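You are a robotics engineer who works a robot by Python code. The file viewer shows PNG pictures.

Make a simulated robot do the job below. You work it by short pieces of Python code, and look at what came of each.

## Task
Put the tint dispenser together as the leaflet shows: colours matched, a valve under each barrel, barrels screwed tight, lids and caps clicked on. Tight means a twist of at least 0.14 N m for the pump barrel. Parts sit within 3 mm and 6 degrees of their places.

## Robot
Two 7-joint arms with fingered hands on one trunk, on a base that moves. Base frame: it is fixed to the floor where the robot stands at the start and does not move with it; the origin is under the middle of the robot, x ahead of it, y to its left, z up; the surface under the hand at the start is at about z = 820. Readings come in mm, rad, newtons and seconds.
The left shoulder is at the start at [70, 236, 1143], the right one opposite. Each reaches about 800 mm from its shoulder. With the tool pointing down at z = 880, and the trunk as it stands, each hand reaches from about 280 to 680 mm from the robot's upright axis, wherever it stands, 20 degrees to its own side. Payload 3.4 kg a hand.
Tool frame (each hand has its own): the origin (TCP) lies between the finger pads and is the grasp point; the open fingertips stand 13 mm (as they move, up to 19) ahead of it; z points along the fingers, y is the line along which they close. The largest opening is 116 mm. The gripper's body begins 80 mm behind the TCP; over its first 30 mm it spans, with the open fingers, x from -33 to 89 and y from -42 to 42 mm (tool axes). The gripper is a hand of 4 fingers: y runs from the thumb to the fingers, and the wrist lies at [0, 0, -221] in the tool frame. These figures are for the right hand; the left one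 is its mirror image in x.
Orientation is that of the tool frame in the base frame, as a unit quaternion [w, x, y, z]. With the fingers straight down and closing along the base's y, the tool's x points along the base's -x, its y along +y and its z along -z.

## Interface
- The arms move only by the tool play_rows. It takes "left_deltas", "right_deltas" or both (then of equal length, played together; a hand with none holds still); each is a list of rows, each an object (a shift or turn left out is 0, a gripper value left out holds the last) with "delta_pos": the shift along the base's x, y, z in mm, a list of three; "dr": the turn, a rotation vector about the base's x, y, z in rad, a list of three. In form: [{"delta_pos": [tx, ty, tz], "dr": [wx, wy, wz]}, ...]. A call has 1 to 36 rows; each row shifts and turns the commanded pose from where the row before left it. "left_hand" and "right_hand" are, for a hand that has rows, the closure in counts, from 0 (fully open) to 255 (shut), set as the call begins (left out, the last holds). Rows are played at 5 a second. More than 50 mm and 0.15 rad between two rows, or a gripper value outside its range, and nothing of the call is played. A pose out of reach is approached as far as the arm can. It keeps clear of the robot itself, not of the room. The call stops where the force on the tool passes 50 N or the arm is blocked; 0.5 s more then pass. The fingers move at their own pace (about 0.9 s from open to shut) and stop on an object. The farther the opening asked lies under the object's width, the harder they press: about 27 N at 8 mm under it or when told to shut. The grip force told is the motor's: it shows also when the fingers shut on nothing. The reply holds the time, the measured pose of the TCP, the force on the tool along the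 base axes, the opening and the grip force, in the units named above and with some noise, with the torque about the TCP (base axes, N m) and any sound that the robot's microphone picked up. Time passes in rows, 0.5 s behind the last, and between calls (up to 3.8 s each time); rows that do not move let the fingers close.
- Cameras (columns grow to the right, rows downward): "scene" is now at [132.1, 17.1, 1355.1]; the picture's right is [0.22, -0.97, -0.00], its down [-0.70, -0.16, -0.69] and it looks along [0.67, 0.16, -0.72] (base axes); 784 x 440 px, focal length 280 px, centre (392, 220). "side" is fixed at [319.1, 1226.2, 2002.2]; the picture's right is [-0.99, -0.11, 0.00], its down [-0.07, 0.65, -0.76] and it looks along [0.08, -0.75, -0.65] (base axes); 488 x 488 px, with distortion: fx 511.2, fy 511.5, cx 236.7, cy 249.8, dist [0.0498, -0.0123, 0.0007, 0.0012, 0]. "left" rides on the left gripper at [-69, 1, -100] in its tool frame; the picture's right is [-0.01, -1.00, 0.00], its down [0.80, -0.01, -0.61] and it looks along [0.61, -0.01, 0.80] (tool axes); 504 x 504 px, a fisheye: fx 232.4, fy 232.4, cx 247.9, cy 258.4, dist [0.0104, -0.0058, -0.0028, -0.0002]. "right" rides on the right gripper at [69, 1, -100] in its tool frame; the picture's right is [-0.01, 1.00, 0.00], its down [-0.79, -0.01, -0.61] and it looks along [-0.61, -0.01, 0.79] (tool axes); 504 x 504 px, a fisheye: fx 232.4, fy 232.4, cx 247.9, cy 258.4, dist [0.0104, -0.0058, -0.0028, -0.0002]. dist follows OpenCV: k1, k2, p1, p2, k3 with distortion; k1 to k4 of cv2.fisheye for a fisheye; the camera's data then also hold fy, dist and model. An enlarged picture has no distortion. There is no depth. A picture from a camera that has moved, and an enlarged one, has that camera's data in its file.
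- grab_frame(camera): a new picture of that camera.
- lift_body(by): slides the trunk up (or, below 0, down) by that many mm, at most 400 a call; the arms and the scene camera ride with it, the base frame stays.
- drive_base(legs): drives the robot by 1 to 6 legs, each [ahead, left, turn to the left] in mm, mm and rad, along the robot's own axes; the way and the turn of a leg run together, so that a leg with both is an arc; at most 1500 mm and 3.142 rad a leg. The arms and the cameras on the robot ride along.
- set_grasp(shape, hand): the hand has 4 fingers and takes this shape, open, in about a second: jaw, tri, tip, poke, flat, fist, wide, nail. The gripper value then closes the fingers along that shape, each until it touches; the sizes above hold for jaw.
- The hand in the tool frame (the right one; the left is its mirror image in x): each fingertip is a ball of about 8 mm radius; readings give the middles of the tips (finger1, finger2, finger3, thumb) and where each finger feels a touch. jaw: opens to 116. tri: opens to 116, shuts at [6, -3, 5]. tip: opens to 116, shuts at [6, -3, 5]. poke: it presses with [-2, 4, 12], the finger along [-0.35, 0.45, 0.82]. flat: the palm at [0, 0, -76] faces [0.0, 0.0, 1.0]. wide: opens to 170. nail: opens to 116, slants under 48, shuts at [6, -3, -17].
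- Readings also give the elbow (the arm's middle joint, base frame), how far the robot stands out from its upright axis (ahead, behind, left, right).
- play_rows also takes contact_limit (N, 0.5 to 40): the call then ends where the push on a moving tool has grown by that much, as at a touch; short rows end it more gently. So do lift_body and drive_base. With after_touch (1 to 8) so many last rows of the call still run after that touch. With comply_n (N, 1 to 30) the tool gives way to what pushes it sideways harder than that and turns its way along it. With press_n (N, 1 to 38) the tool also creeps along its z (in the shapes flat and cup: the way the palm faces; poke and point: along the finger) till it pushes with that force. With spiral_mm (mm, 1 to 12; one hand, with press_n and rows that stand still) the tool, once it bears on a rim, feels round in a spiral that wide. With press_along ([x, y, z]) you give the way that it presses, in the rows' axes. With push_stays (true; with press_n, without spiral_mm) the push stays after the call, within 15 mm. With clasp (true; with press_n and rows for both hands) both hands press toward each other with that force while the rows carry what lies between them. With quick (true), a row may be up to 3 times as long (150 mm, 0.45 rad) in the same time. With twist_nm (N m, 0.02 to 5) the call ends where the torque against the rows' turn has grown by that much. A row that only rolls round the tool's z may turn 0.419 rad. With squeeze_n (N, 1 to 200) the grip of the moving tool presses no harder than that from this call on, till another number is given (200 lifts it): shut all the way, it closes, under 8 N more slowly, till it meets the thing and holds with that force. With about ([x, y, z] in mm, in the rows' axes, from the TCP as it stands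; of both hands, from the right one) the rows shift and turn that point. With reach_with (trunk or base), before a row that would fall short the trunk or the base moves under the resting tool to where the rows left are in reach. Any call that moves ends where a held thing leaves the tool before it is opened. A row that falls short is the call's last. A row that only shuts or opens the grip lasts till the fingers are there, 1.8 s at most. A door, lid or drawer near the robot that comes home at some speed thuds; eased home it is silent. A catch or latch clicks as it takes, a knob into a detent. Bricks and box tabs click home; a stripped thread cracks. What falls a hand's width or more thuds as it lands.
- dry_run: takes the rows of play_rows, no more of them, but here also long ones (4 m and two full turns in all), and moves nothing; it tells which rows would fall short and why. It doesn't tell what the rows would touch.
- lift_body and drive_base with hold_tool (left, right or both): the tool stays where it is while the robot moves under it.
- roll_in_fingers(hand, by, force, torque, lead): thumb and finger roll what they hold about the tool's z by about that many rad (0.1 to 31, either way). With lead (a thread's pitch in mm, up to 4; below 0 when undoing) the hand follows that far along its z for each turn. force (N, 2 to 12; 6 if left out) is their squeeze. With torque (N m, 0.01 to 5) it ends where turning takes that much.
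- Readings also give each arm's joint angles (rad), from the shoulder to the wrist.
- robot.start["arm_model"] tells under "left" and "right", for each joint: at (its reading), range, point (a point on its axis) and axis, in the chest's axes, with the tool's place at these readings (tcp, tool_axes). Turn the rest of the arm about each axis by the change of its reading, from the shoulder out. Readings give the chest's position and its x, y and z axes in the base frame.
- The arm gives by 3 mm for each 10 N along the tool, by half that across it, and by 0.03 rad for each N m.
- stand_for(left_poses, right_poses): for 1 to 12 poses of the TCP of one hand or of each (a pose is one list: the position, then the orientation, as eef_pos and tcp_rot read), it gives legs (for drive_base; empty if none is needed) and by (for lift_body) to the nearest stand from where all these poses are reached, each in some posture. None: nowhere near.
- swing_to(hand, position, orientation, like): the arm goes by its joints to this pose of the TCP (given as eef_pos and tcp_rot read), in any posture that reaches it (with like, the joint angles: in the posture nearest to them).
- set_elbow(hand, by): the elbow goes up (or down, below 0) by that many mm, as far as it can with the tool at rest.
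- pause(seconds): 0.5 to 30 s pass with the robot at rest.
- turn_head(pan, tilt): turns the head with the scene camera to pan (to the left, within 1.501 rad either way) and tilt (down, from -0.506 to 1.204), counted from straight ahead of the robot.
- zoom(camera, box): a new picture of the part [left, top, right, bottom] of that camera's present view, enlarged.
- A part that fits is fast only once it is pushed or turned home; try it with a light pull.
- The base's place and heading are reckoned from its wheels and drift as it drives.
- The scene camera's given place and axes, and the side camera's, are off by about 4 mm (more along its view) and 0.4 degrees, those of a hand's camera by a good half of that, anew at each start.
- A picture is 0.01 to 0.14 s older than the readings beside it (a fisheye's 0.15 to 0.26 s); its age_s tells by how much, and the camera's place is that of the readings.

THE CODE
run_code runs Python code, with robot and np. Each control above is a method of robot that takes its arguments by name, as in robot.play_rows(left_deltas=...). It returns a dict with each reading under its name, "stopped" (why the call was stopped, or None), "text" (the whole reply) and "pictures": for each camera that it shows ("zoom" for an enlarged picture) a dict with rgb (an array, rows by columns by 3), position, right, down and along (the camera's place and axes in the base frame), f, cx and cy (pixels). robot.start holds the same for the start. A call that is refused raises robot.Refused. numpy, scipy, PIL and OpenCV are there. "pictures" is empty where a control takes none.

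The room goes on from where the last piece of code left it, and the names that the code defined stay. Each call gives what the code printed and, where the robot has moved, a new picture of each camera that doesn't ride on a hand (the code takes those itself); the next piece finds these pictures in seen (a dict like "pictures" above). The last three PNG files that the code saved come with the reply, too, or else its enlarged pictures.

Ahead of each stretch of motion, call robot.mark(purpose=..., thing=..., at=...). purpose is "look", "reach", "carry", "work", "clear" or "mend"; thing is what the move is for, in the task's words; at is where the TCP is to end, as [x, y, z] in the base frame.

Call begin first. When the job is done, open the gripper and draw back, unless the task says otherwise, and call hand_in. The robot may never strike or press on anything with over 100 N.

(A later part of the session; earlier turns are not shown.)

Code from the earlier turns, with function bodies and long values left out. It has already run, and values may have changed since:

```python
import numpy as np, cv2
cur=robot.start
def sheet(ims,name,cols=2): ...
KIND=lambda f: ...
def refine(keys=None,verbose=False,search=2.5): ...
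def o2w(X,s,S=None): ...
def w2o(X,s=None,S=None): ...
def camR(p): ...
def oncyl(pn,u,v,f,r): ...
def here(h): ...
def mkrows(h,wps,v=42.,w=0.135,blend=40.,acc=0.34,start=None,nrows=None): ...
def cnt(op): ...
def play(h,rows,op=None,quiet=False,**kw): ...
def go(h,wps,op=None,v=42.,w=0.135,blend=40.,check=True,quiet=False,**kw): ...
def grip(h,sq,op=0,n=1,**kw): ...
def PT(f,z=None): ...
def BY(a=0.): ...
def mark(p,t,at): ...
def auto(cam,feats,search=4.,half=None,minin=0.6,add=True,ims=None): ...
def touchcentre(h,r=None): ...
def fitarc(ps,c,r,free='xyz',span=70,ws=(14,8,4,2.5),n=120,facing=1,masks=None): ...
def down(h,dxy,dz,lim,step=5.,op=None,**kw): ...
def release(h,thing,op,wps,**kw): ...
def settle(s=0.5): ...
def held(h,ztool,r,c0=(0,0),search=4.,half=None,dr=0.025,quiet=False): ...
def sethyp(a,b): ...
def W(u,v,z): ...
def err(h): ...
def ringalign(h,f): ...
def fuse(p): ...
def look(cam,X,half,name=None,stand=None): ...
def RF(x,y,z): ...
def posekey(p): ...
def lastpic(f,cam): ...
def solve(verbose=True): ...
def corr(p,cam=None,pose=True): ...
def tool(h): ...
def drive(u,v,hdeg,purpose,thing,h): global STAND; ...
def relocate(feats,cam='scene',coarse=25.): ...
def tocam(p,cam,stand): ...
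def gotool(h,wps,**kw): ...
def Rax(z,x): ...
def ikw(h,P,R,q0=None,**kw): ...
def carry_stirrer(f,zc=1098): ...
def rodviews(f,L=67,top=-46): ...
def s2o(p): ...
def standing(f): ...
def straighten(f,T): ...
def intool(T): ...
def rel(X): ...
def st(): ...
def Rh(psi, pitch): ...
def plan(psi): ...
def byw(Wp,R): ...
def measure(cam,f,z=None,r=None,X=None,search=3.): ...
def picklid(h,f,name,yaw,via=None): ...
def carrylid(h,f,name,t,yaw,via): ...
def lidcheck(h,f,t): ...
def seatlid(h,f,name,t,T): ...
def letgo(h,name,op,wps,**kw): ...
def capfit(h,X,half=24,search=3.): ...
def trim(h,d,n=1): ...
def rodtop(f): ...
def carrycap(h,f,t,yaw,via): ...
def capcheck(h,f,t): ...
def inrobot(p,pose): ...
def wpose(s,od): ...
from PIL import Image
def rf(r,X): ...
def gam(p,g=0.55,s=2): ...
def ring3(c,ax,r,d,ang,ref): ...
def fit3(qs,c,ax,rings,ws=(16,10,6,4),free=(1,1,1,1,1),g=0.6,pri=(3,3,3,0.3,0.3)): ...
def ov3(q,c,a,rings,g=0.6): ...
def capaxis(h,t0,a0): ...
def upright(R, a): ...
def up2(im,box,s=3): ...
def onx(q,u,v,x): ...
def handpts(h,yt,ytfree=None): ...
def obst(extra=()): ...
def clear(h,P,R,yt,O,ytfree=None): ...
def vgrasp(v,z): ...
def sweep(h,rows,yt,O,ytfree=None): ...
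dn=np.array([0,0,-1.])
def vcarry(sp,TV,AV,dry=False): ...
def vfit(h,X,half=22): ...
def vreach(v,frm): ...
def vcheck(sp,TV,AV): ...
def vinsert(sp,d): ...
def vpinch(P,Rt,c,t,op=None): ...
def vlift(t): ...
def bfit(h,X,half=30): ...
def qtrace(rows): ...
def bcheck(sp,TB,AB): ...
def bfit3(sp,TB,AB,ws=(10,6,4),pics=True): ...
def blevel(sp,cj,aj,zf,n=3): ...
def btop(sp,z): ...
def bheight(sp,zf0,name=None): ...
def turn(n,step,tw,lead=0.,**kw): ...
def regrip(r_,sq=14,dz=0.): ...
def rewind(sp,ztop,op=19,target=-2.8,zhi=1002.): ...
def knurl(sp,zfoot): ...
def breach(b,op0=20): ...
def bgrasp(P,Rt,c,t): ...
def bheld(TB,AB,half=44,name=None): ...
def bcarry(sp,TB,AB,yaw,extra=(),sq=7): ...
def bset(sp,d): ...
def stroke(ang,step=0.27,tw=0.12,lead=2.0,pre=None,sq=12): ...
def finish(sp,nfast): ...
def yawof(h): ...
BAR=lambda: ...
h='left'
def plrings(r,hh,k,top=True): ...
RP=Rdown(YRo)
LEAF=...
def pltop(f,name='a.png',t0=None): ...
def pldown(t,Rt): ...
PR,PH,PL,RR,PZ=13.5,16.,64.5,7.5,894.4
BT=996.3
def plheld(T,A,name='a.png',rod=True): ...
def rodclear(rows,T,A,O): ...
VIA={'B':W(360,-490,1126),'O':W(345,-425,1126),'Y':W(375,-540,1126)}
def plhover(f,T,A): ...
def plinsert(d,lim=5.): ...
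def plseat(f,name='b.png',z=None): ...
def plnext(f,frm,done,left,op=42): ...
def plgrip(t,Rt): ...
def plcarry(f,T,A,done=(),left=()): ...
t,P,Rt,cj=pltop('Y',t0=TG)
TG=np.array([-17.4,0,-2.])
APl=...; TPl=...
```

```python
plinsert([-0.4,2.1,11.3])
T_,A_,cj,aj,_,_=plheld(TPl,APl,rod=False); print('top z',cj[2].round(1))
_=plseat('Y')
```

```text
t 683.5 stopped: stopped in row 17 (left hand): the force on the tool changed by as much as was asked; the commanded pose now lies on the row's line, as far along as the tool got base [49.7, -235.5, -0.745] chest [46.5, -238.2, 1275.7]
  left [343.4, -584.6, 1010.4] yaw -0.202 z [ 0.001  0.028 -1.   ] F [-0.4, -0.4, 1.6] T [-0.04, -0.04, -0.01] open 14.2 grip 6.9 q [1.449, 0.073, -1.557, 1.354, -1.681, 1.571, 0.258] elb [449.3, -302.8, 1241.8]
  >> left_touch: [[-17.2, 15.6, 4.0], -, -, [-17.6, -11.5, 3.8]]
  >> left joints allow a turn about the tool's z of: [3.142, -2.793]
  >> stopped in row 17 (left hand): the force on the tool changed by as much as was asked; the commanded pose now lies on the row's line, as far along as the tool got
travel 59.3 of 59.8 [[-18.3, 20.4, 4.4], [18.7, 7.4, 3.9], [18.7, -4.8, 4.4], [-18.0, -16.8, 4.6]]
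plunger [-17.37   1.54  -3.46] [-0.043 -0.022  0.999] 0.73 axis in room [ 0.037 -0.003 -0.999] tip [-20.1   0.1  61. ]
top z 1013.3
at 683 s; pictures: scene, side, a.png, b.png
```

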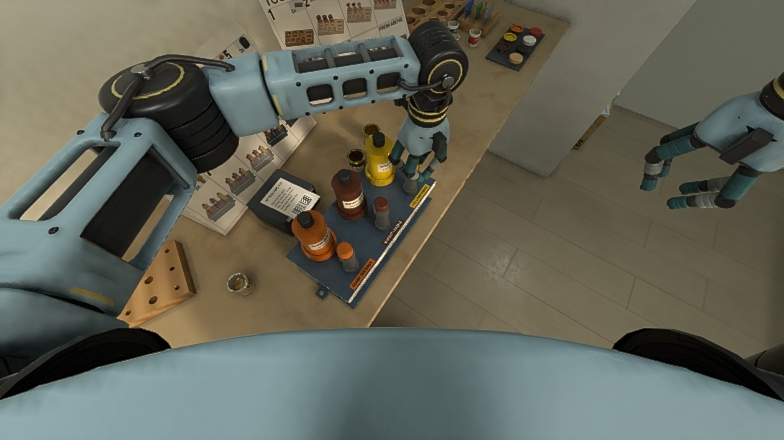

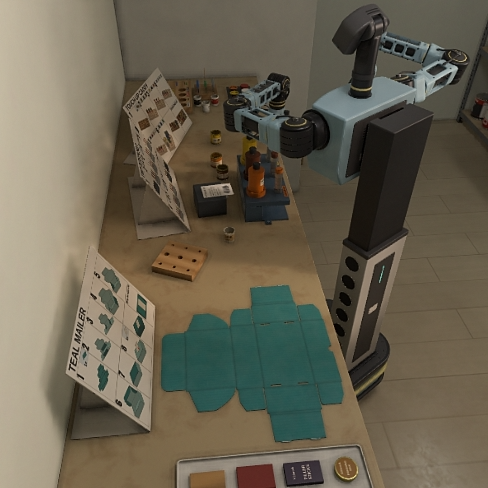

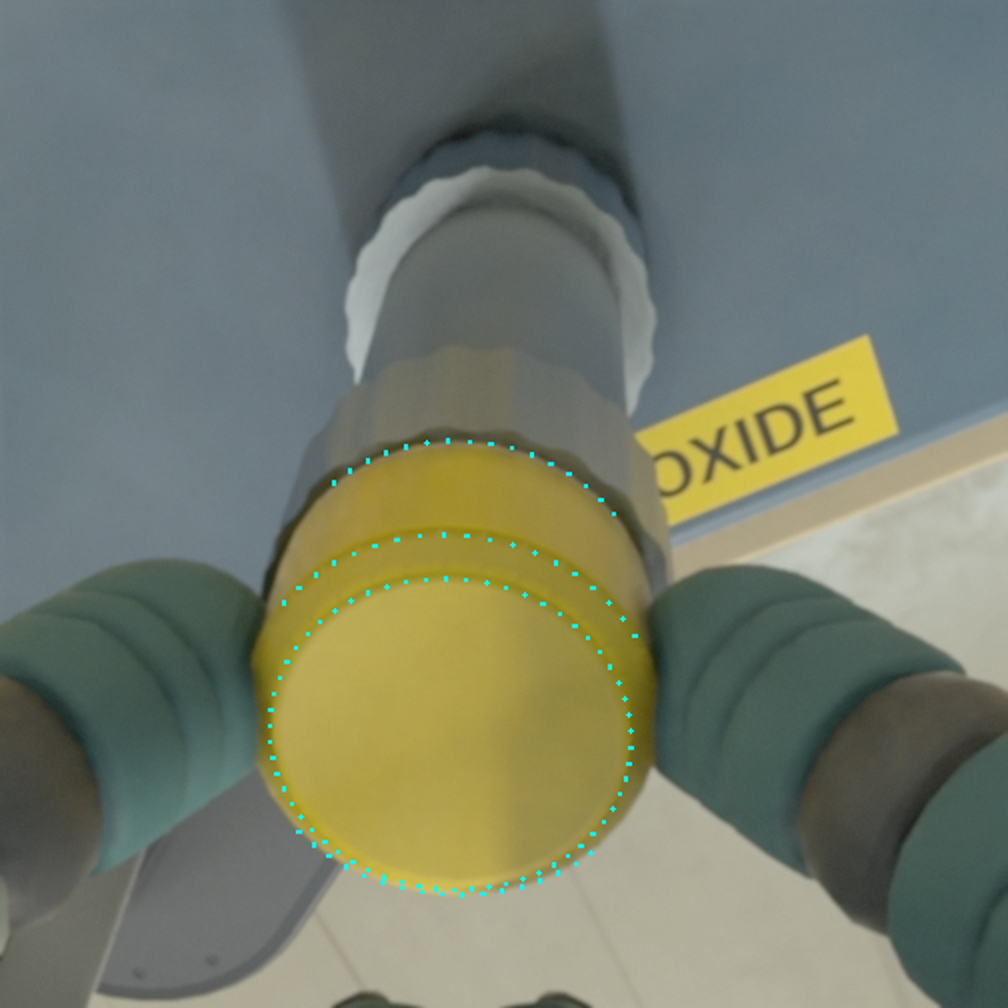

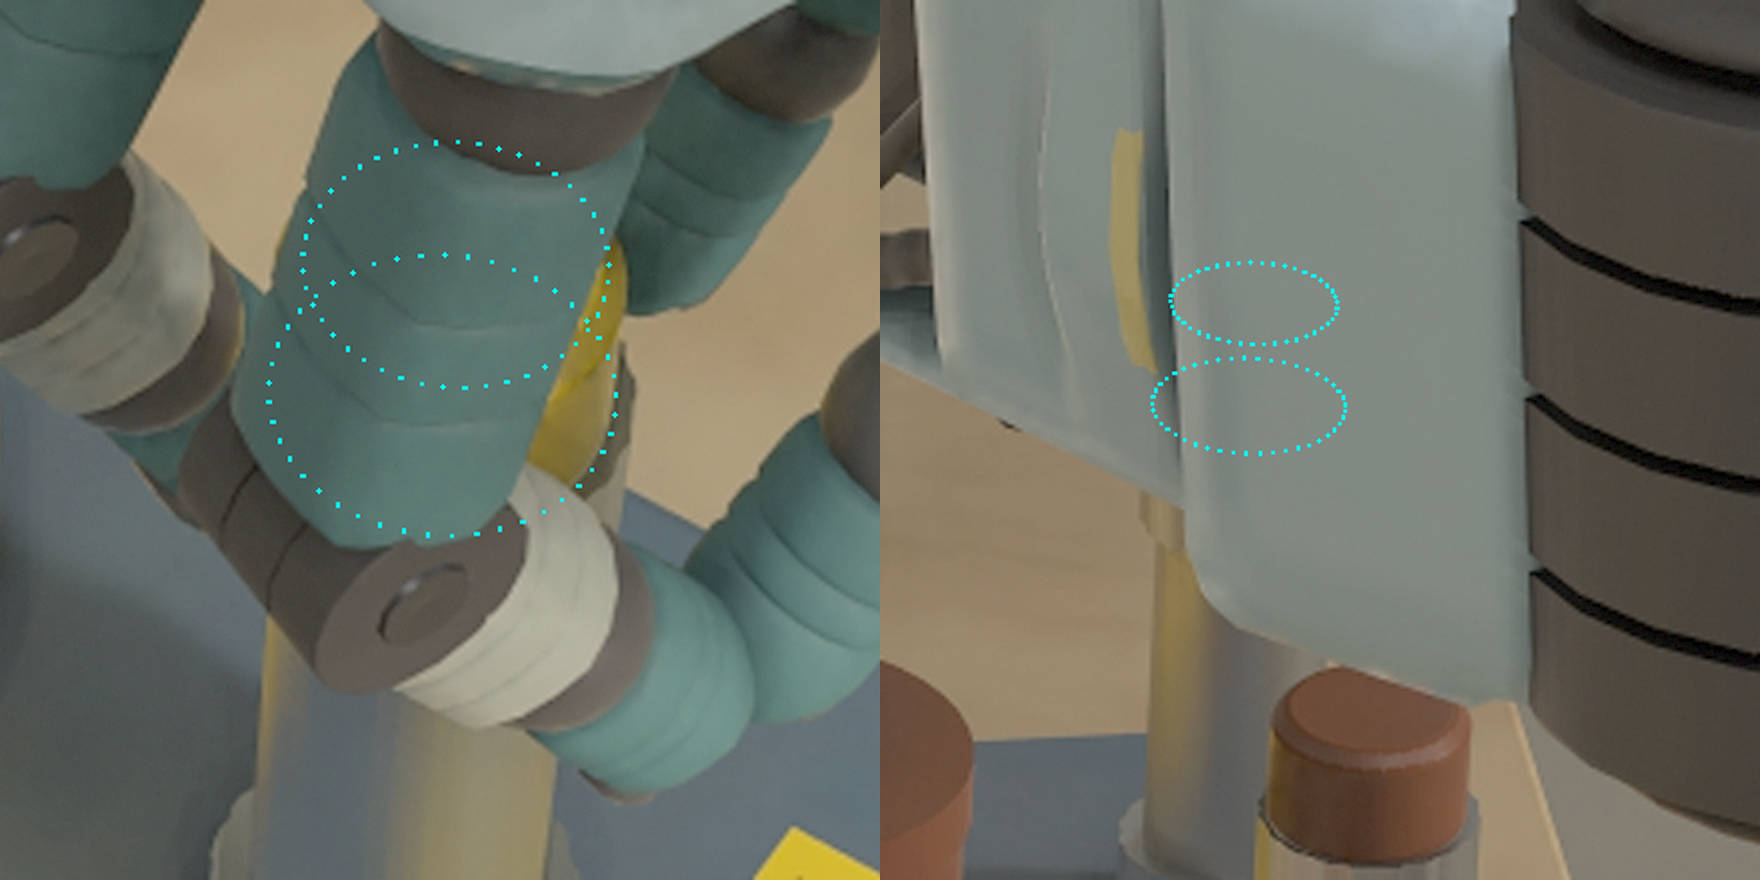

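```python
P0,R0=here(h); Pk=RF(310,400,1130)
wps=[(np.r_[P0[:2],1090],R0,40),(np.r_[VIA['B'][:2],1115],RP,70),(Pk,RP)]
rows=[dict(delta_pos=[0,0,0.4],dr=[0,0,0])]+mkrows(h,wps)
O=obst([b for b in BAR() if b[0][3]!='Y']+LEAF+[('pl'+g,PT('sp'+g)[:2],14,996,1013) for g in 'OB'])
sw=sweep(h,rows,38,O); tx=robot.dry_run(left_deltas=rows)['text']; print(len(rows),sw,tx[:100].split('\n')[0])
if tx.startswith('every row') and min(sw)[0]>10:
    mark('clear','plunger',Pk); play(h,rows,60)
    z2=robot.zoom(camera='scene',box=[270,115,460,315])['pictures']['zoom']
    z3=robot.zoom(camera='side',box=[225,125,305,225])['pictures']['zoom']
    sheet([Image.fromarray((255*(z2['rgb']/255.)**0.7).astype(np.uint8)).resize((1568,880))],'a.png')
    Image.fromarray((255*(z3['rgb']/255.)**0.7).astype(np.uint8)).resize((976,976)).save('b.png')
    _=plseat('Y','c.png')
```

```text
17 [(35.1, 'plB'), (38.0, 'canY'), (50.2, 'canY'), (65.6, 'capY'), (57.1, 'capB'), (51.0, 'capB'), (57.9, 'capB'), (60.0, 'capB'), (66.1, 'capB'), (76.9, 'capO'), (78.4, 'capO'), (93.1, 'capO'), (118.0, 'capO'), (148.9, 'capO'), (169.8, 'leaf'), (163.2, 'leaf'), (160.9, 'leaf')] every row is in reach
t 688.9 stopped: None base [49.7, -235.5, -0.745] chest [48.1, -236.9, 1275.7]
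  left [548.9, -149.8, 1129.3] yaw -0.200 z [ 0.  0. -1.] F [-0.3, 0.0, 0.1] T [0.01, -0.01, 0.01] open 59.5 grip 0.1 q [1.538, 1.817, -1.271, 2.248, -1.393, 1.773, -0.576] elb [414.6, 116.4, 1284.7]
  >> left joints allow a turn about the tool's z of: [2.443, -3.491]
at 689 s; pictures: scene, side, a.png, b.png, c.png
```

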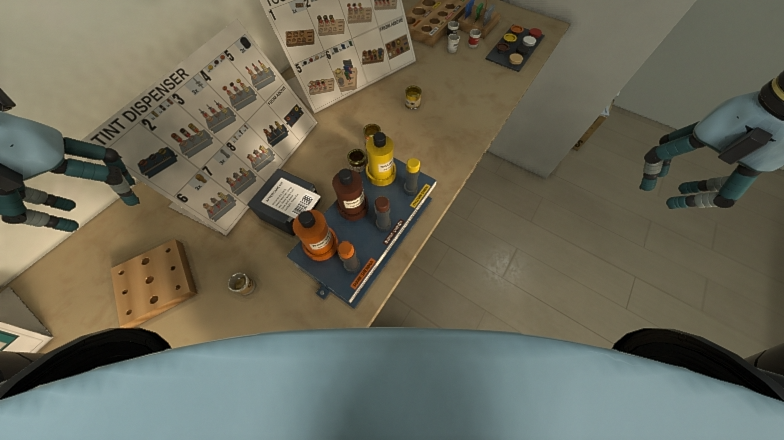

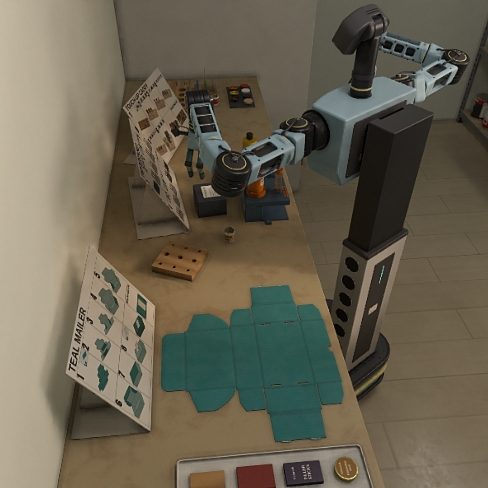

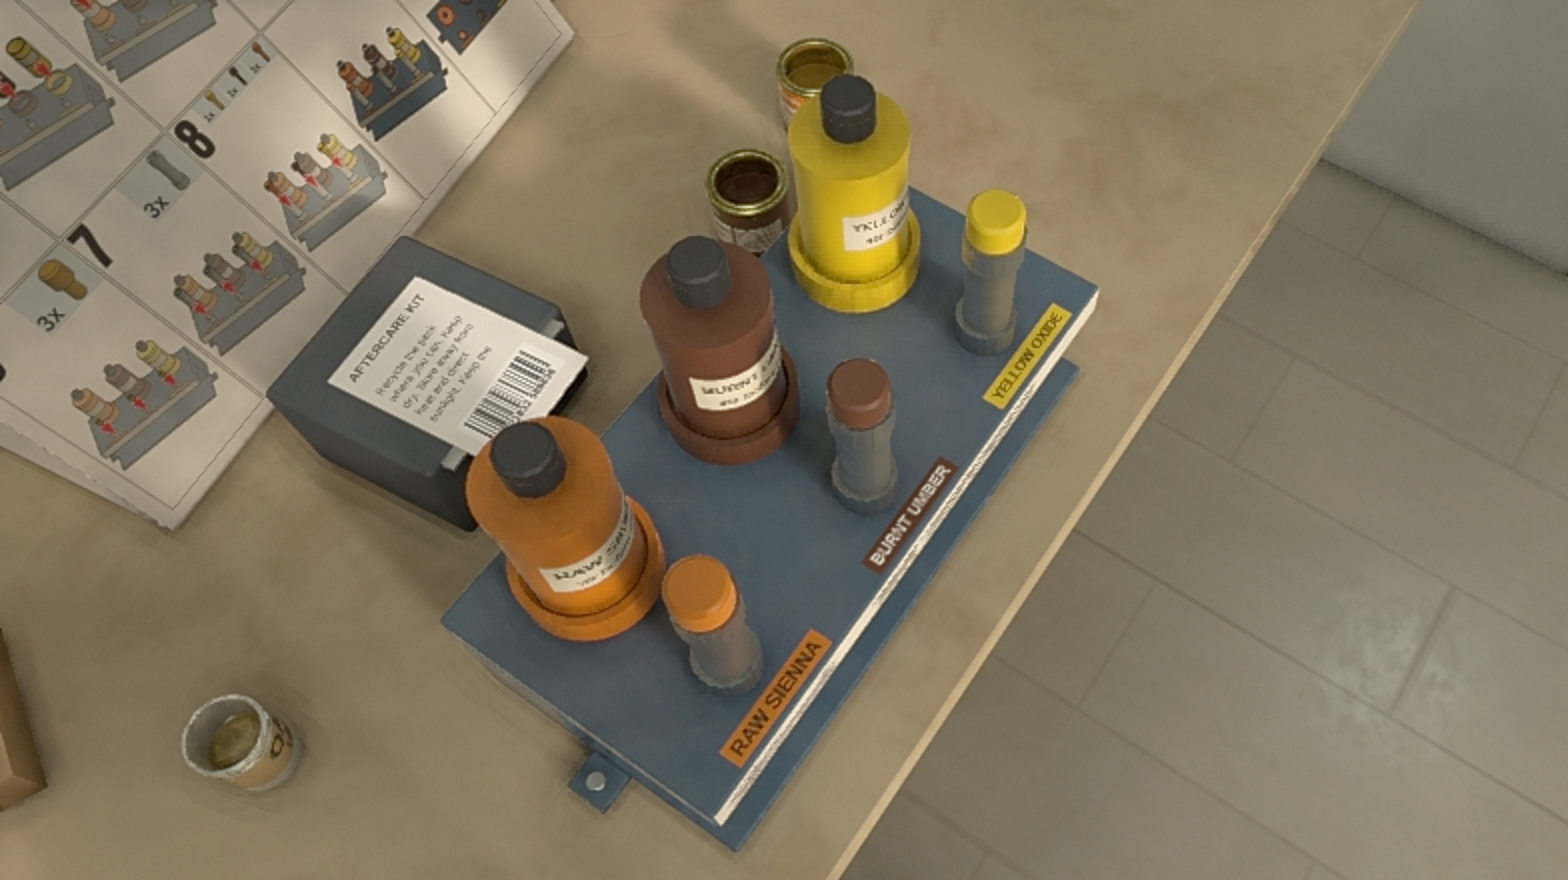

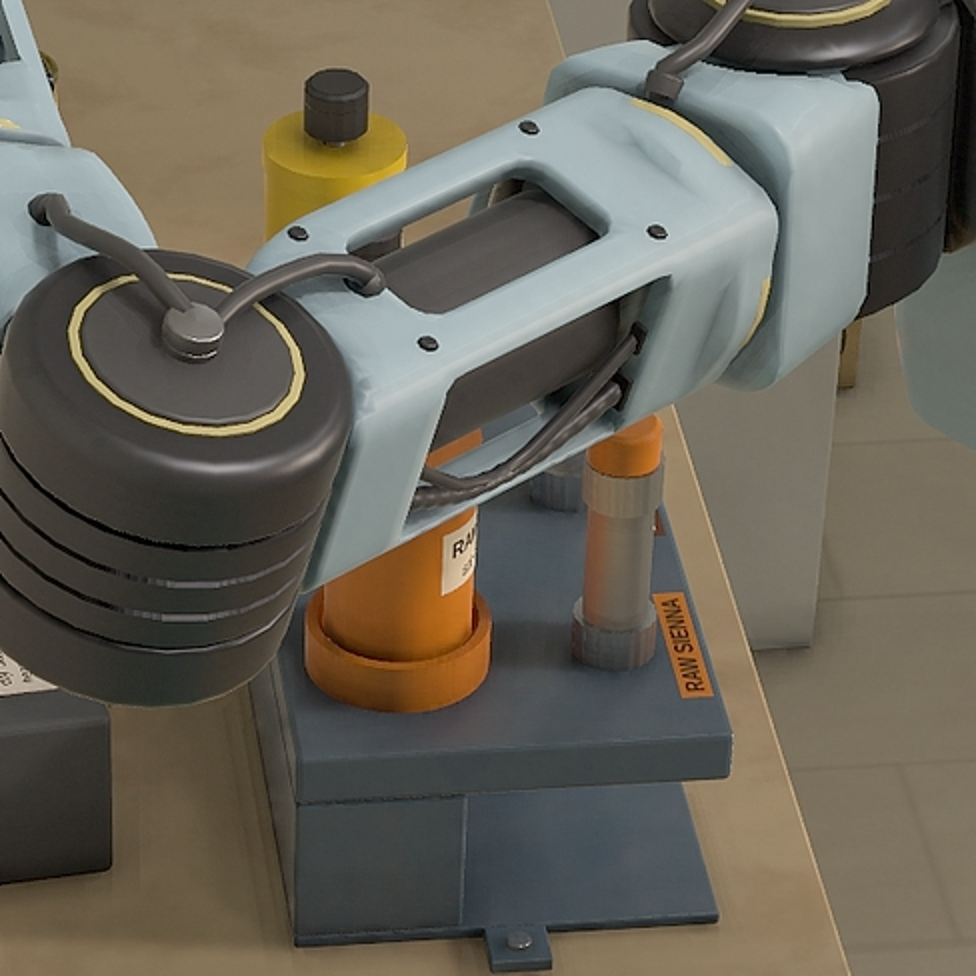

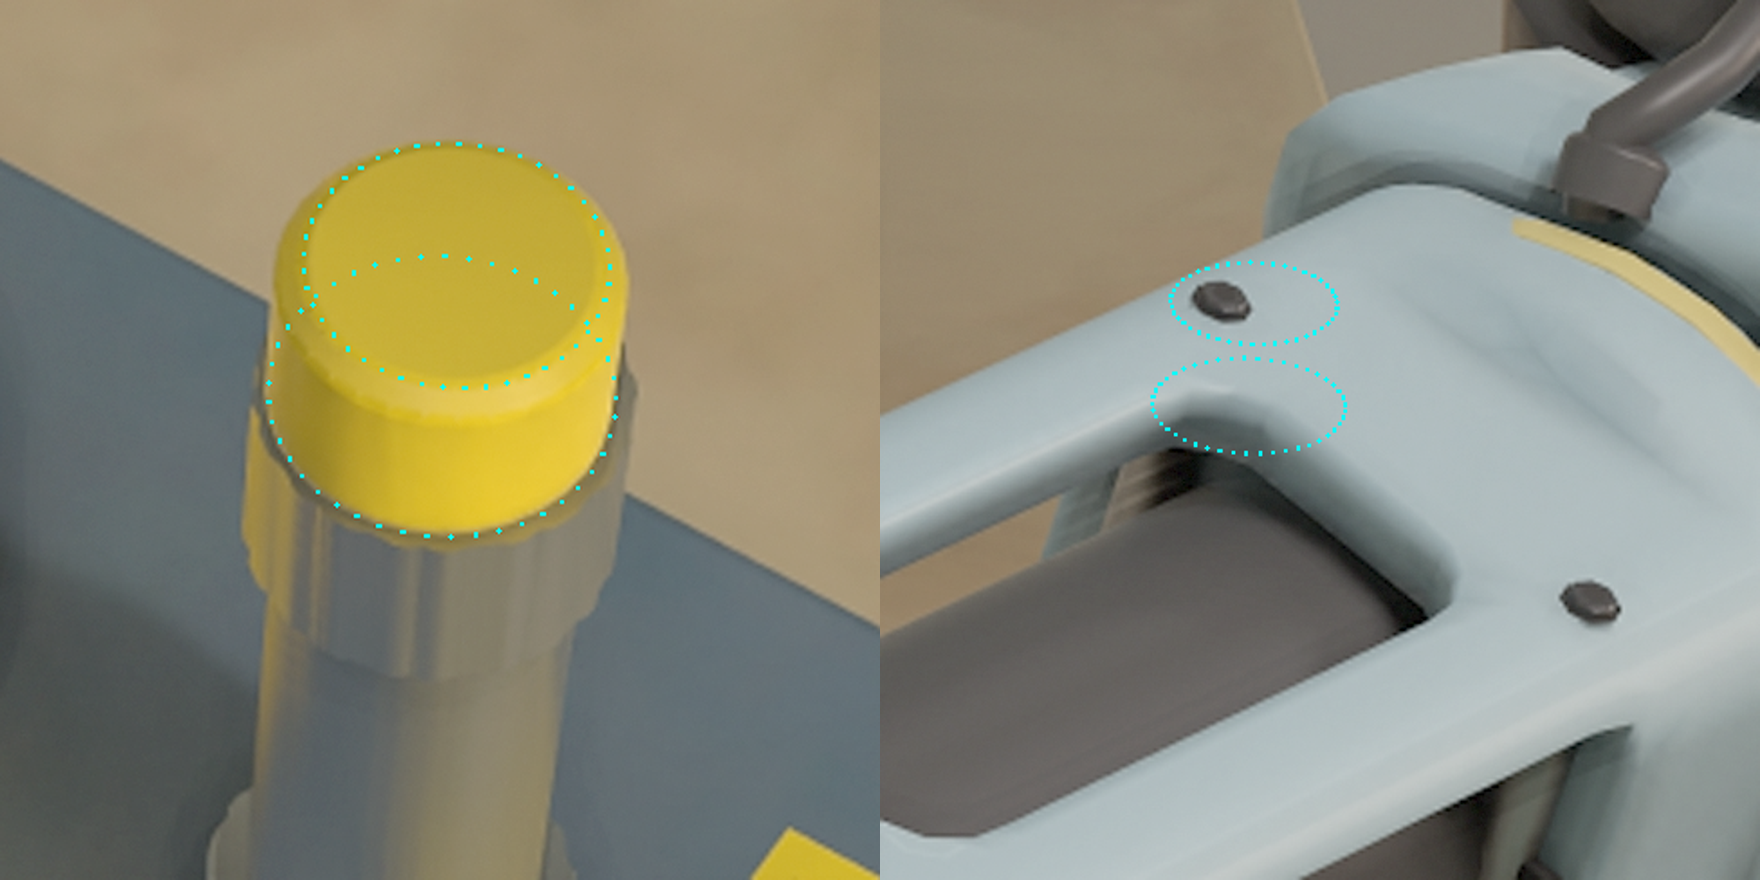

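```python
ims=auto('scene',['ltO','ltB','ltY'],minin=0.55,add=False)
for f in 'OBY':
    X=PT('sp'+f,BT+PH); q=corr(look('scene',X,26)); cj,aj,e,im=fit3([q],X,dn,[(PR,1.9,110,250),(PR,1.9,-60,60),(PR,PH,-60,60)],ws=(8,5,3),free=(1,1,0,0,0)); print('plunger',f,(cj-X).round(2),round(e,2))
    X=PT('lt'+f,1037); q=corr(look('scene',X-[0,0,14],44)); ims.append(ov3(q,X,dn,[(12,0),(29,26.7)]))
    bheight('sp'+f,911)
sheet(ims,'a.png',3) if ims[0].width<660 else sheet([up2(i,(172,0,612,440),1) for i in ims],'a.png',3)
s0=robot.start['pictures']['side']['rgb']; s1=robot.grab_frame(camera='side')['pictures']['side']['rgb']
sheet([Image.fromarray(s).crop((60,50,380,488)).resize((900,1232),Image.LANCZOS) for s in(s0,s1)],'b.png')
```

```text
scene ltO shift [-0.1 -0.1] r 28.99 rms 0.48 inl 0.89
scene ltB shift [-0.1  0.3] r 28.93 rms 0.37 inl 0.83
scene ltY shift [-0.1 -0.1] r 28.89 rms 0.34 inl 0.81
plunger O [0.23 0.11 0.  ] 0.39
foot z scene/side [np.float64(909.77), 0.87, np.float64(910.83), 1.04]
plunger B [ 0.19 -0.04  0.  ] 1.16
foot z scene/side [np.float64(910.4), 0.89, np.float64(910.54), 0.67]
plunger Y [0.47 0.14 0.  ] 1.25
foot z scene/side [np.float64(910.53), 0.51, np.float64(909.83), 0.0]
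at 689 s; pictures: a.png, b.png
```

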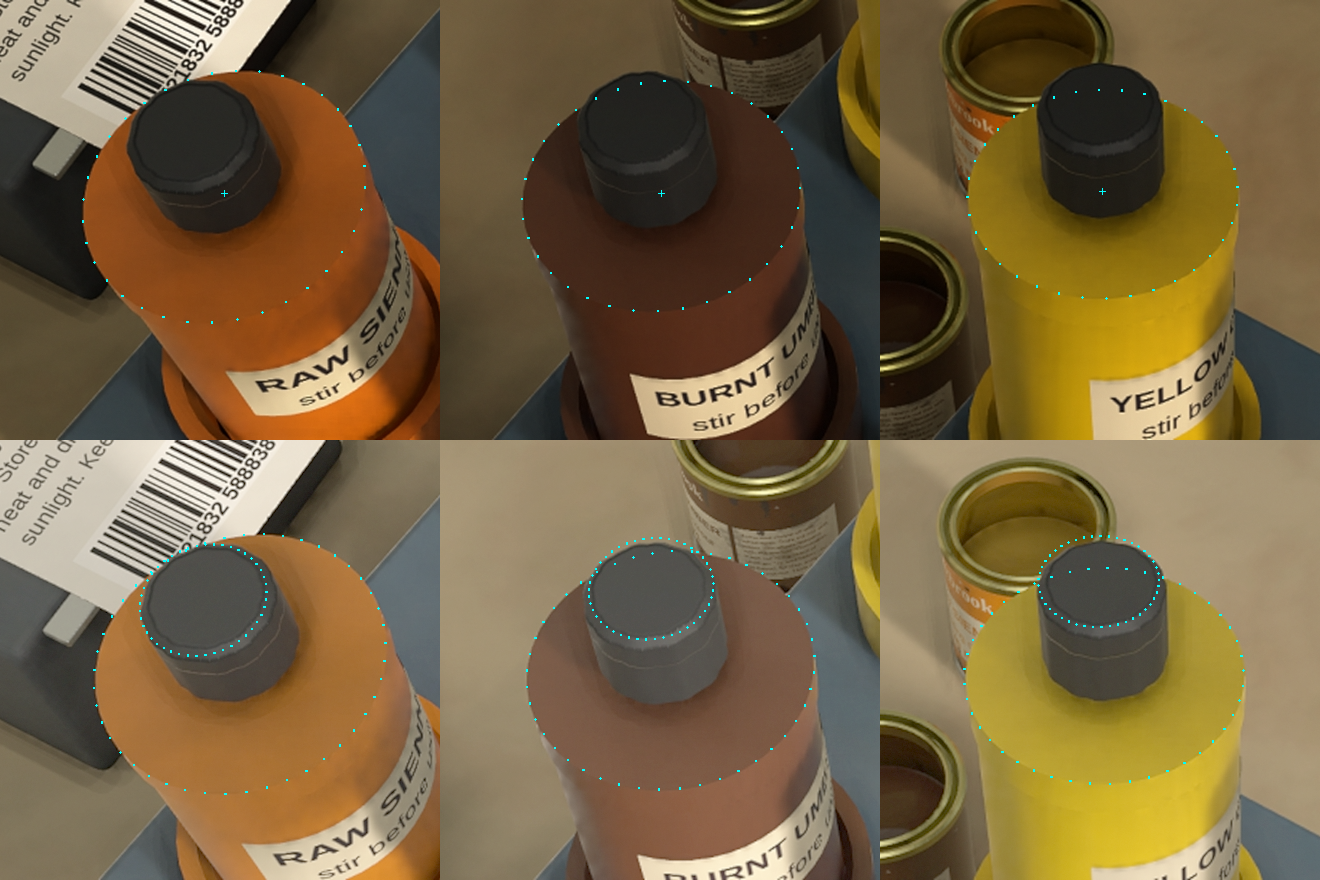

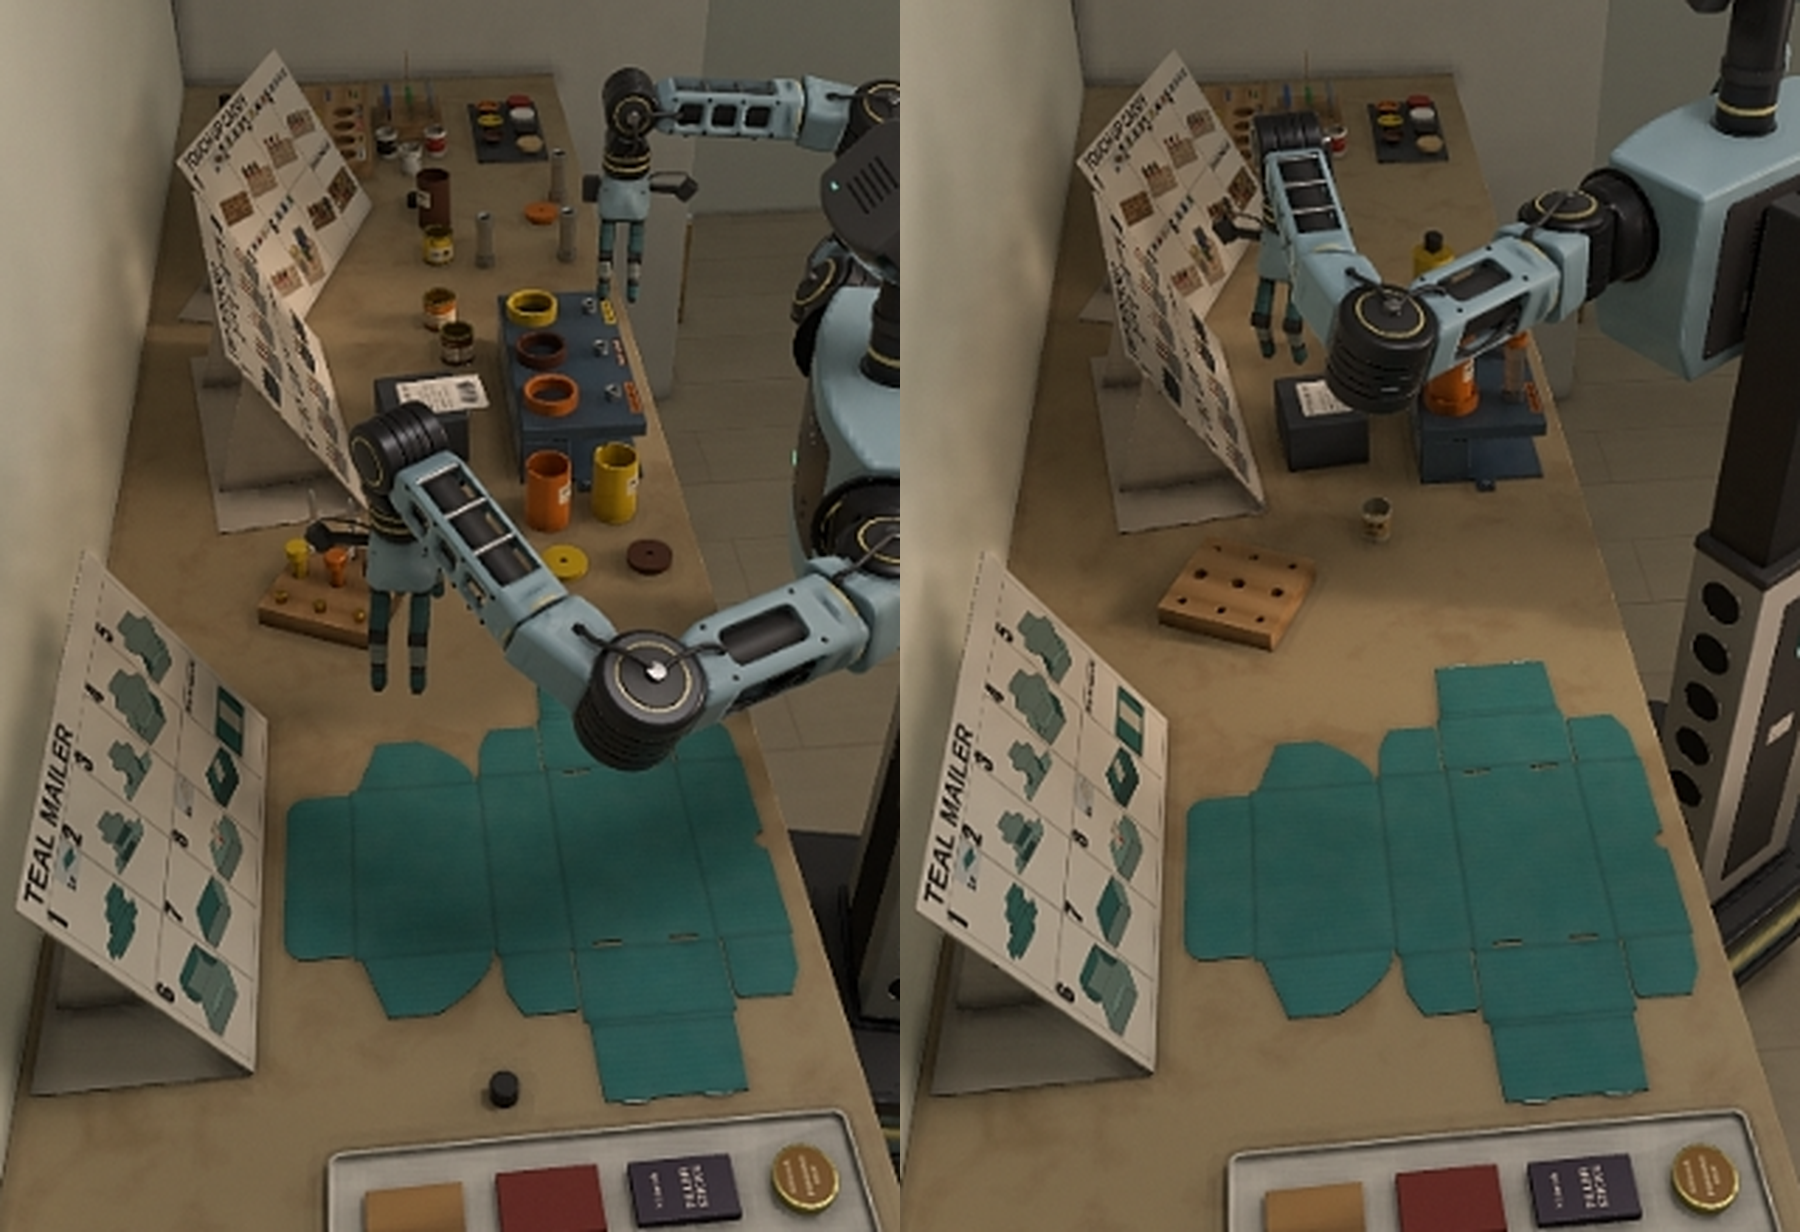

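Request:
hand_in()

```text
Handed in.
```

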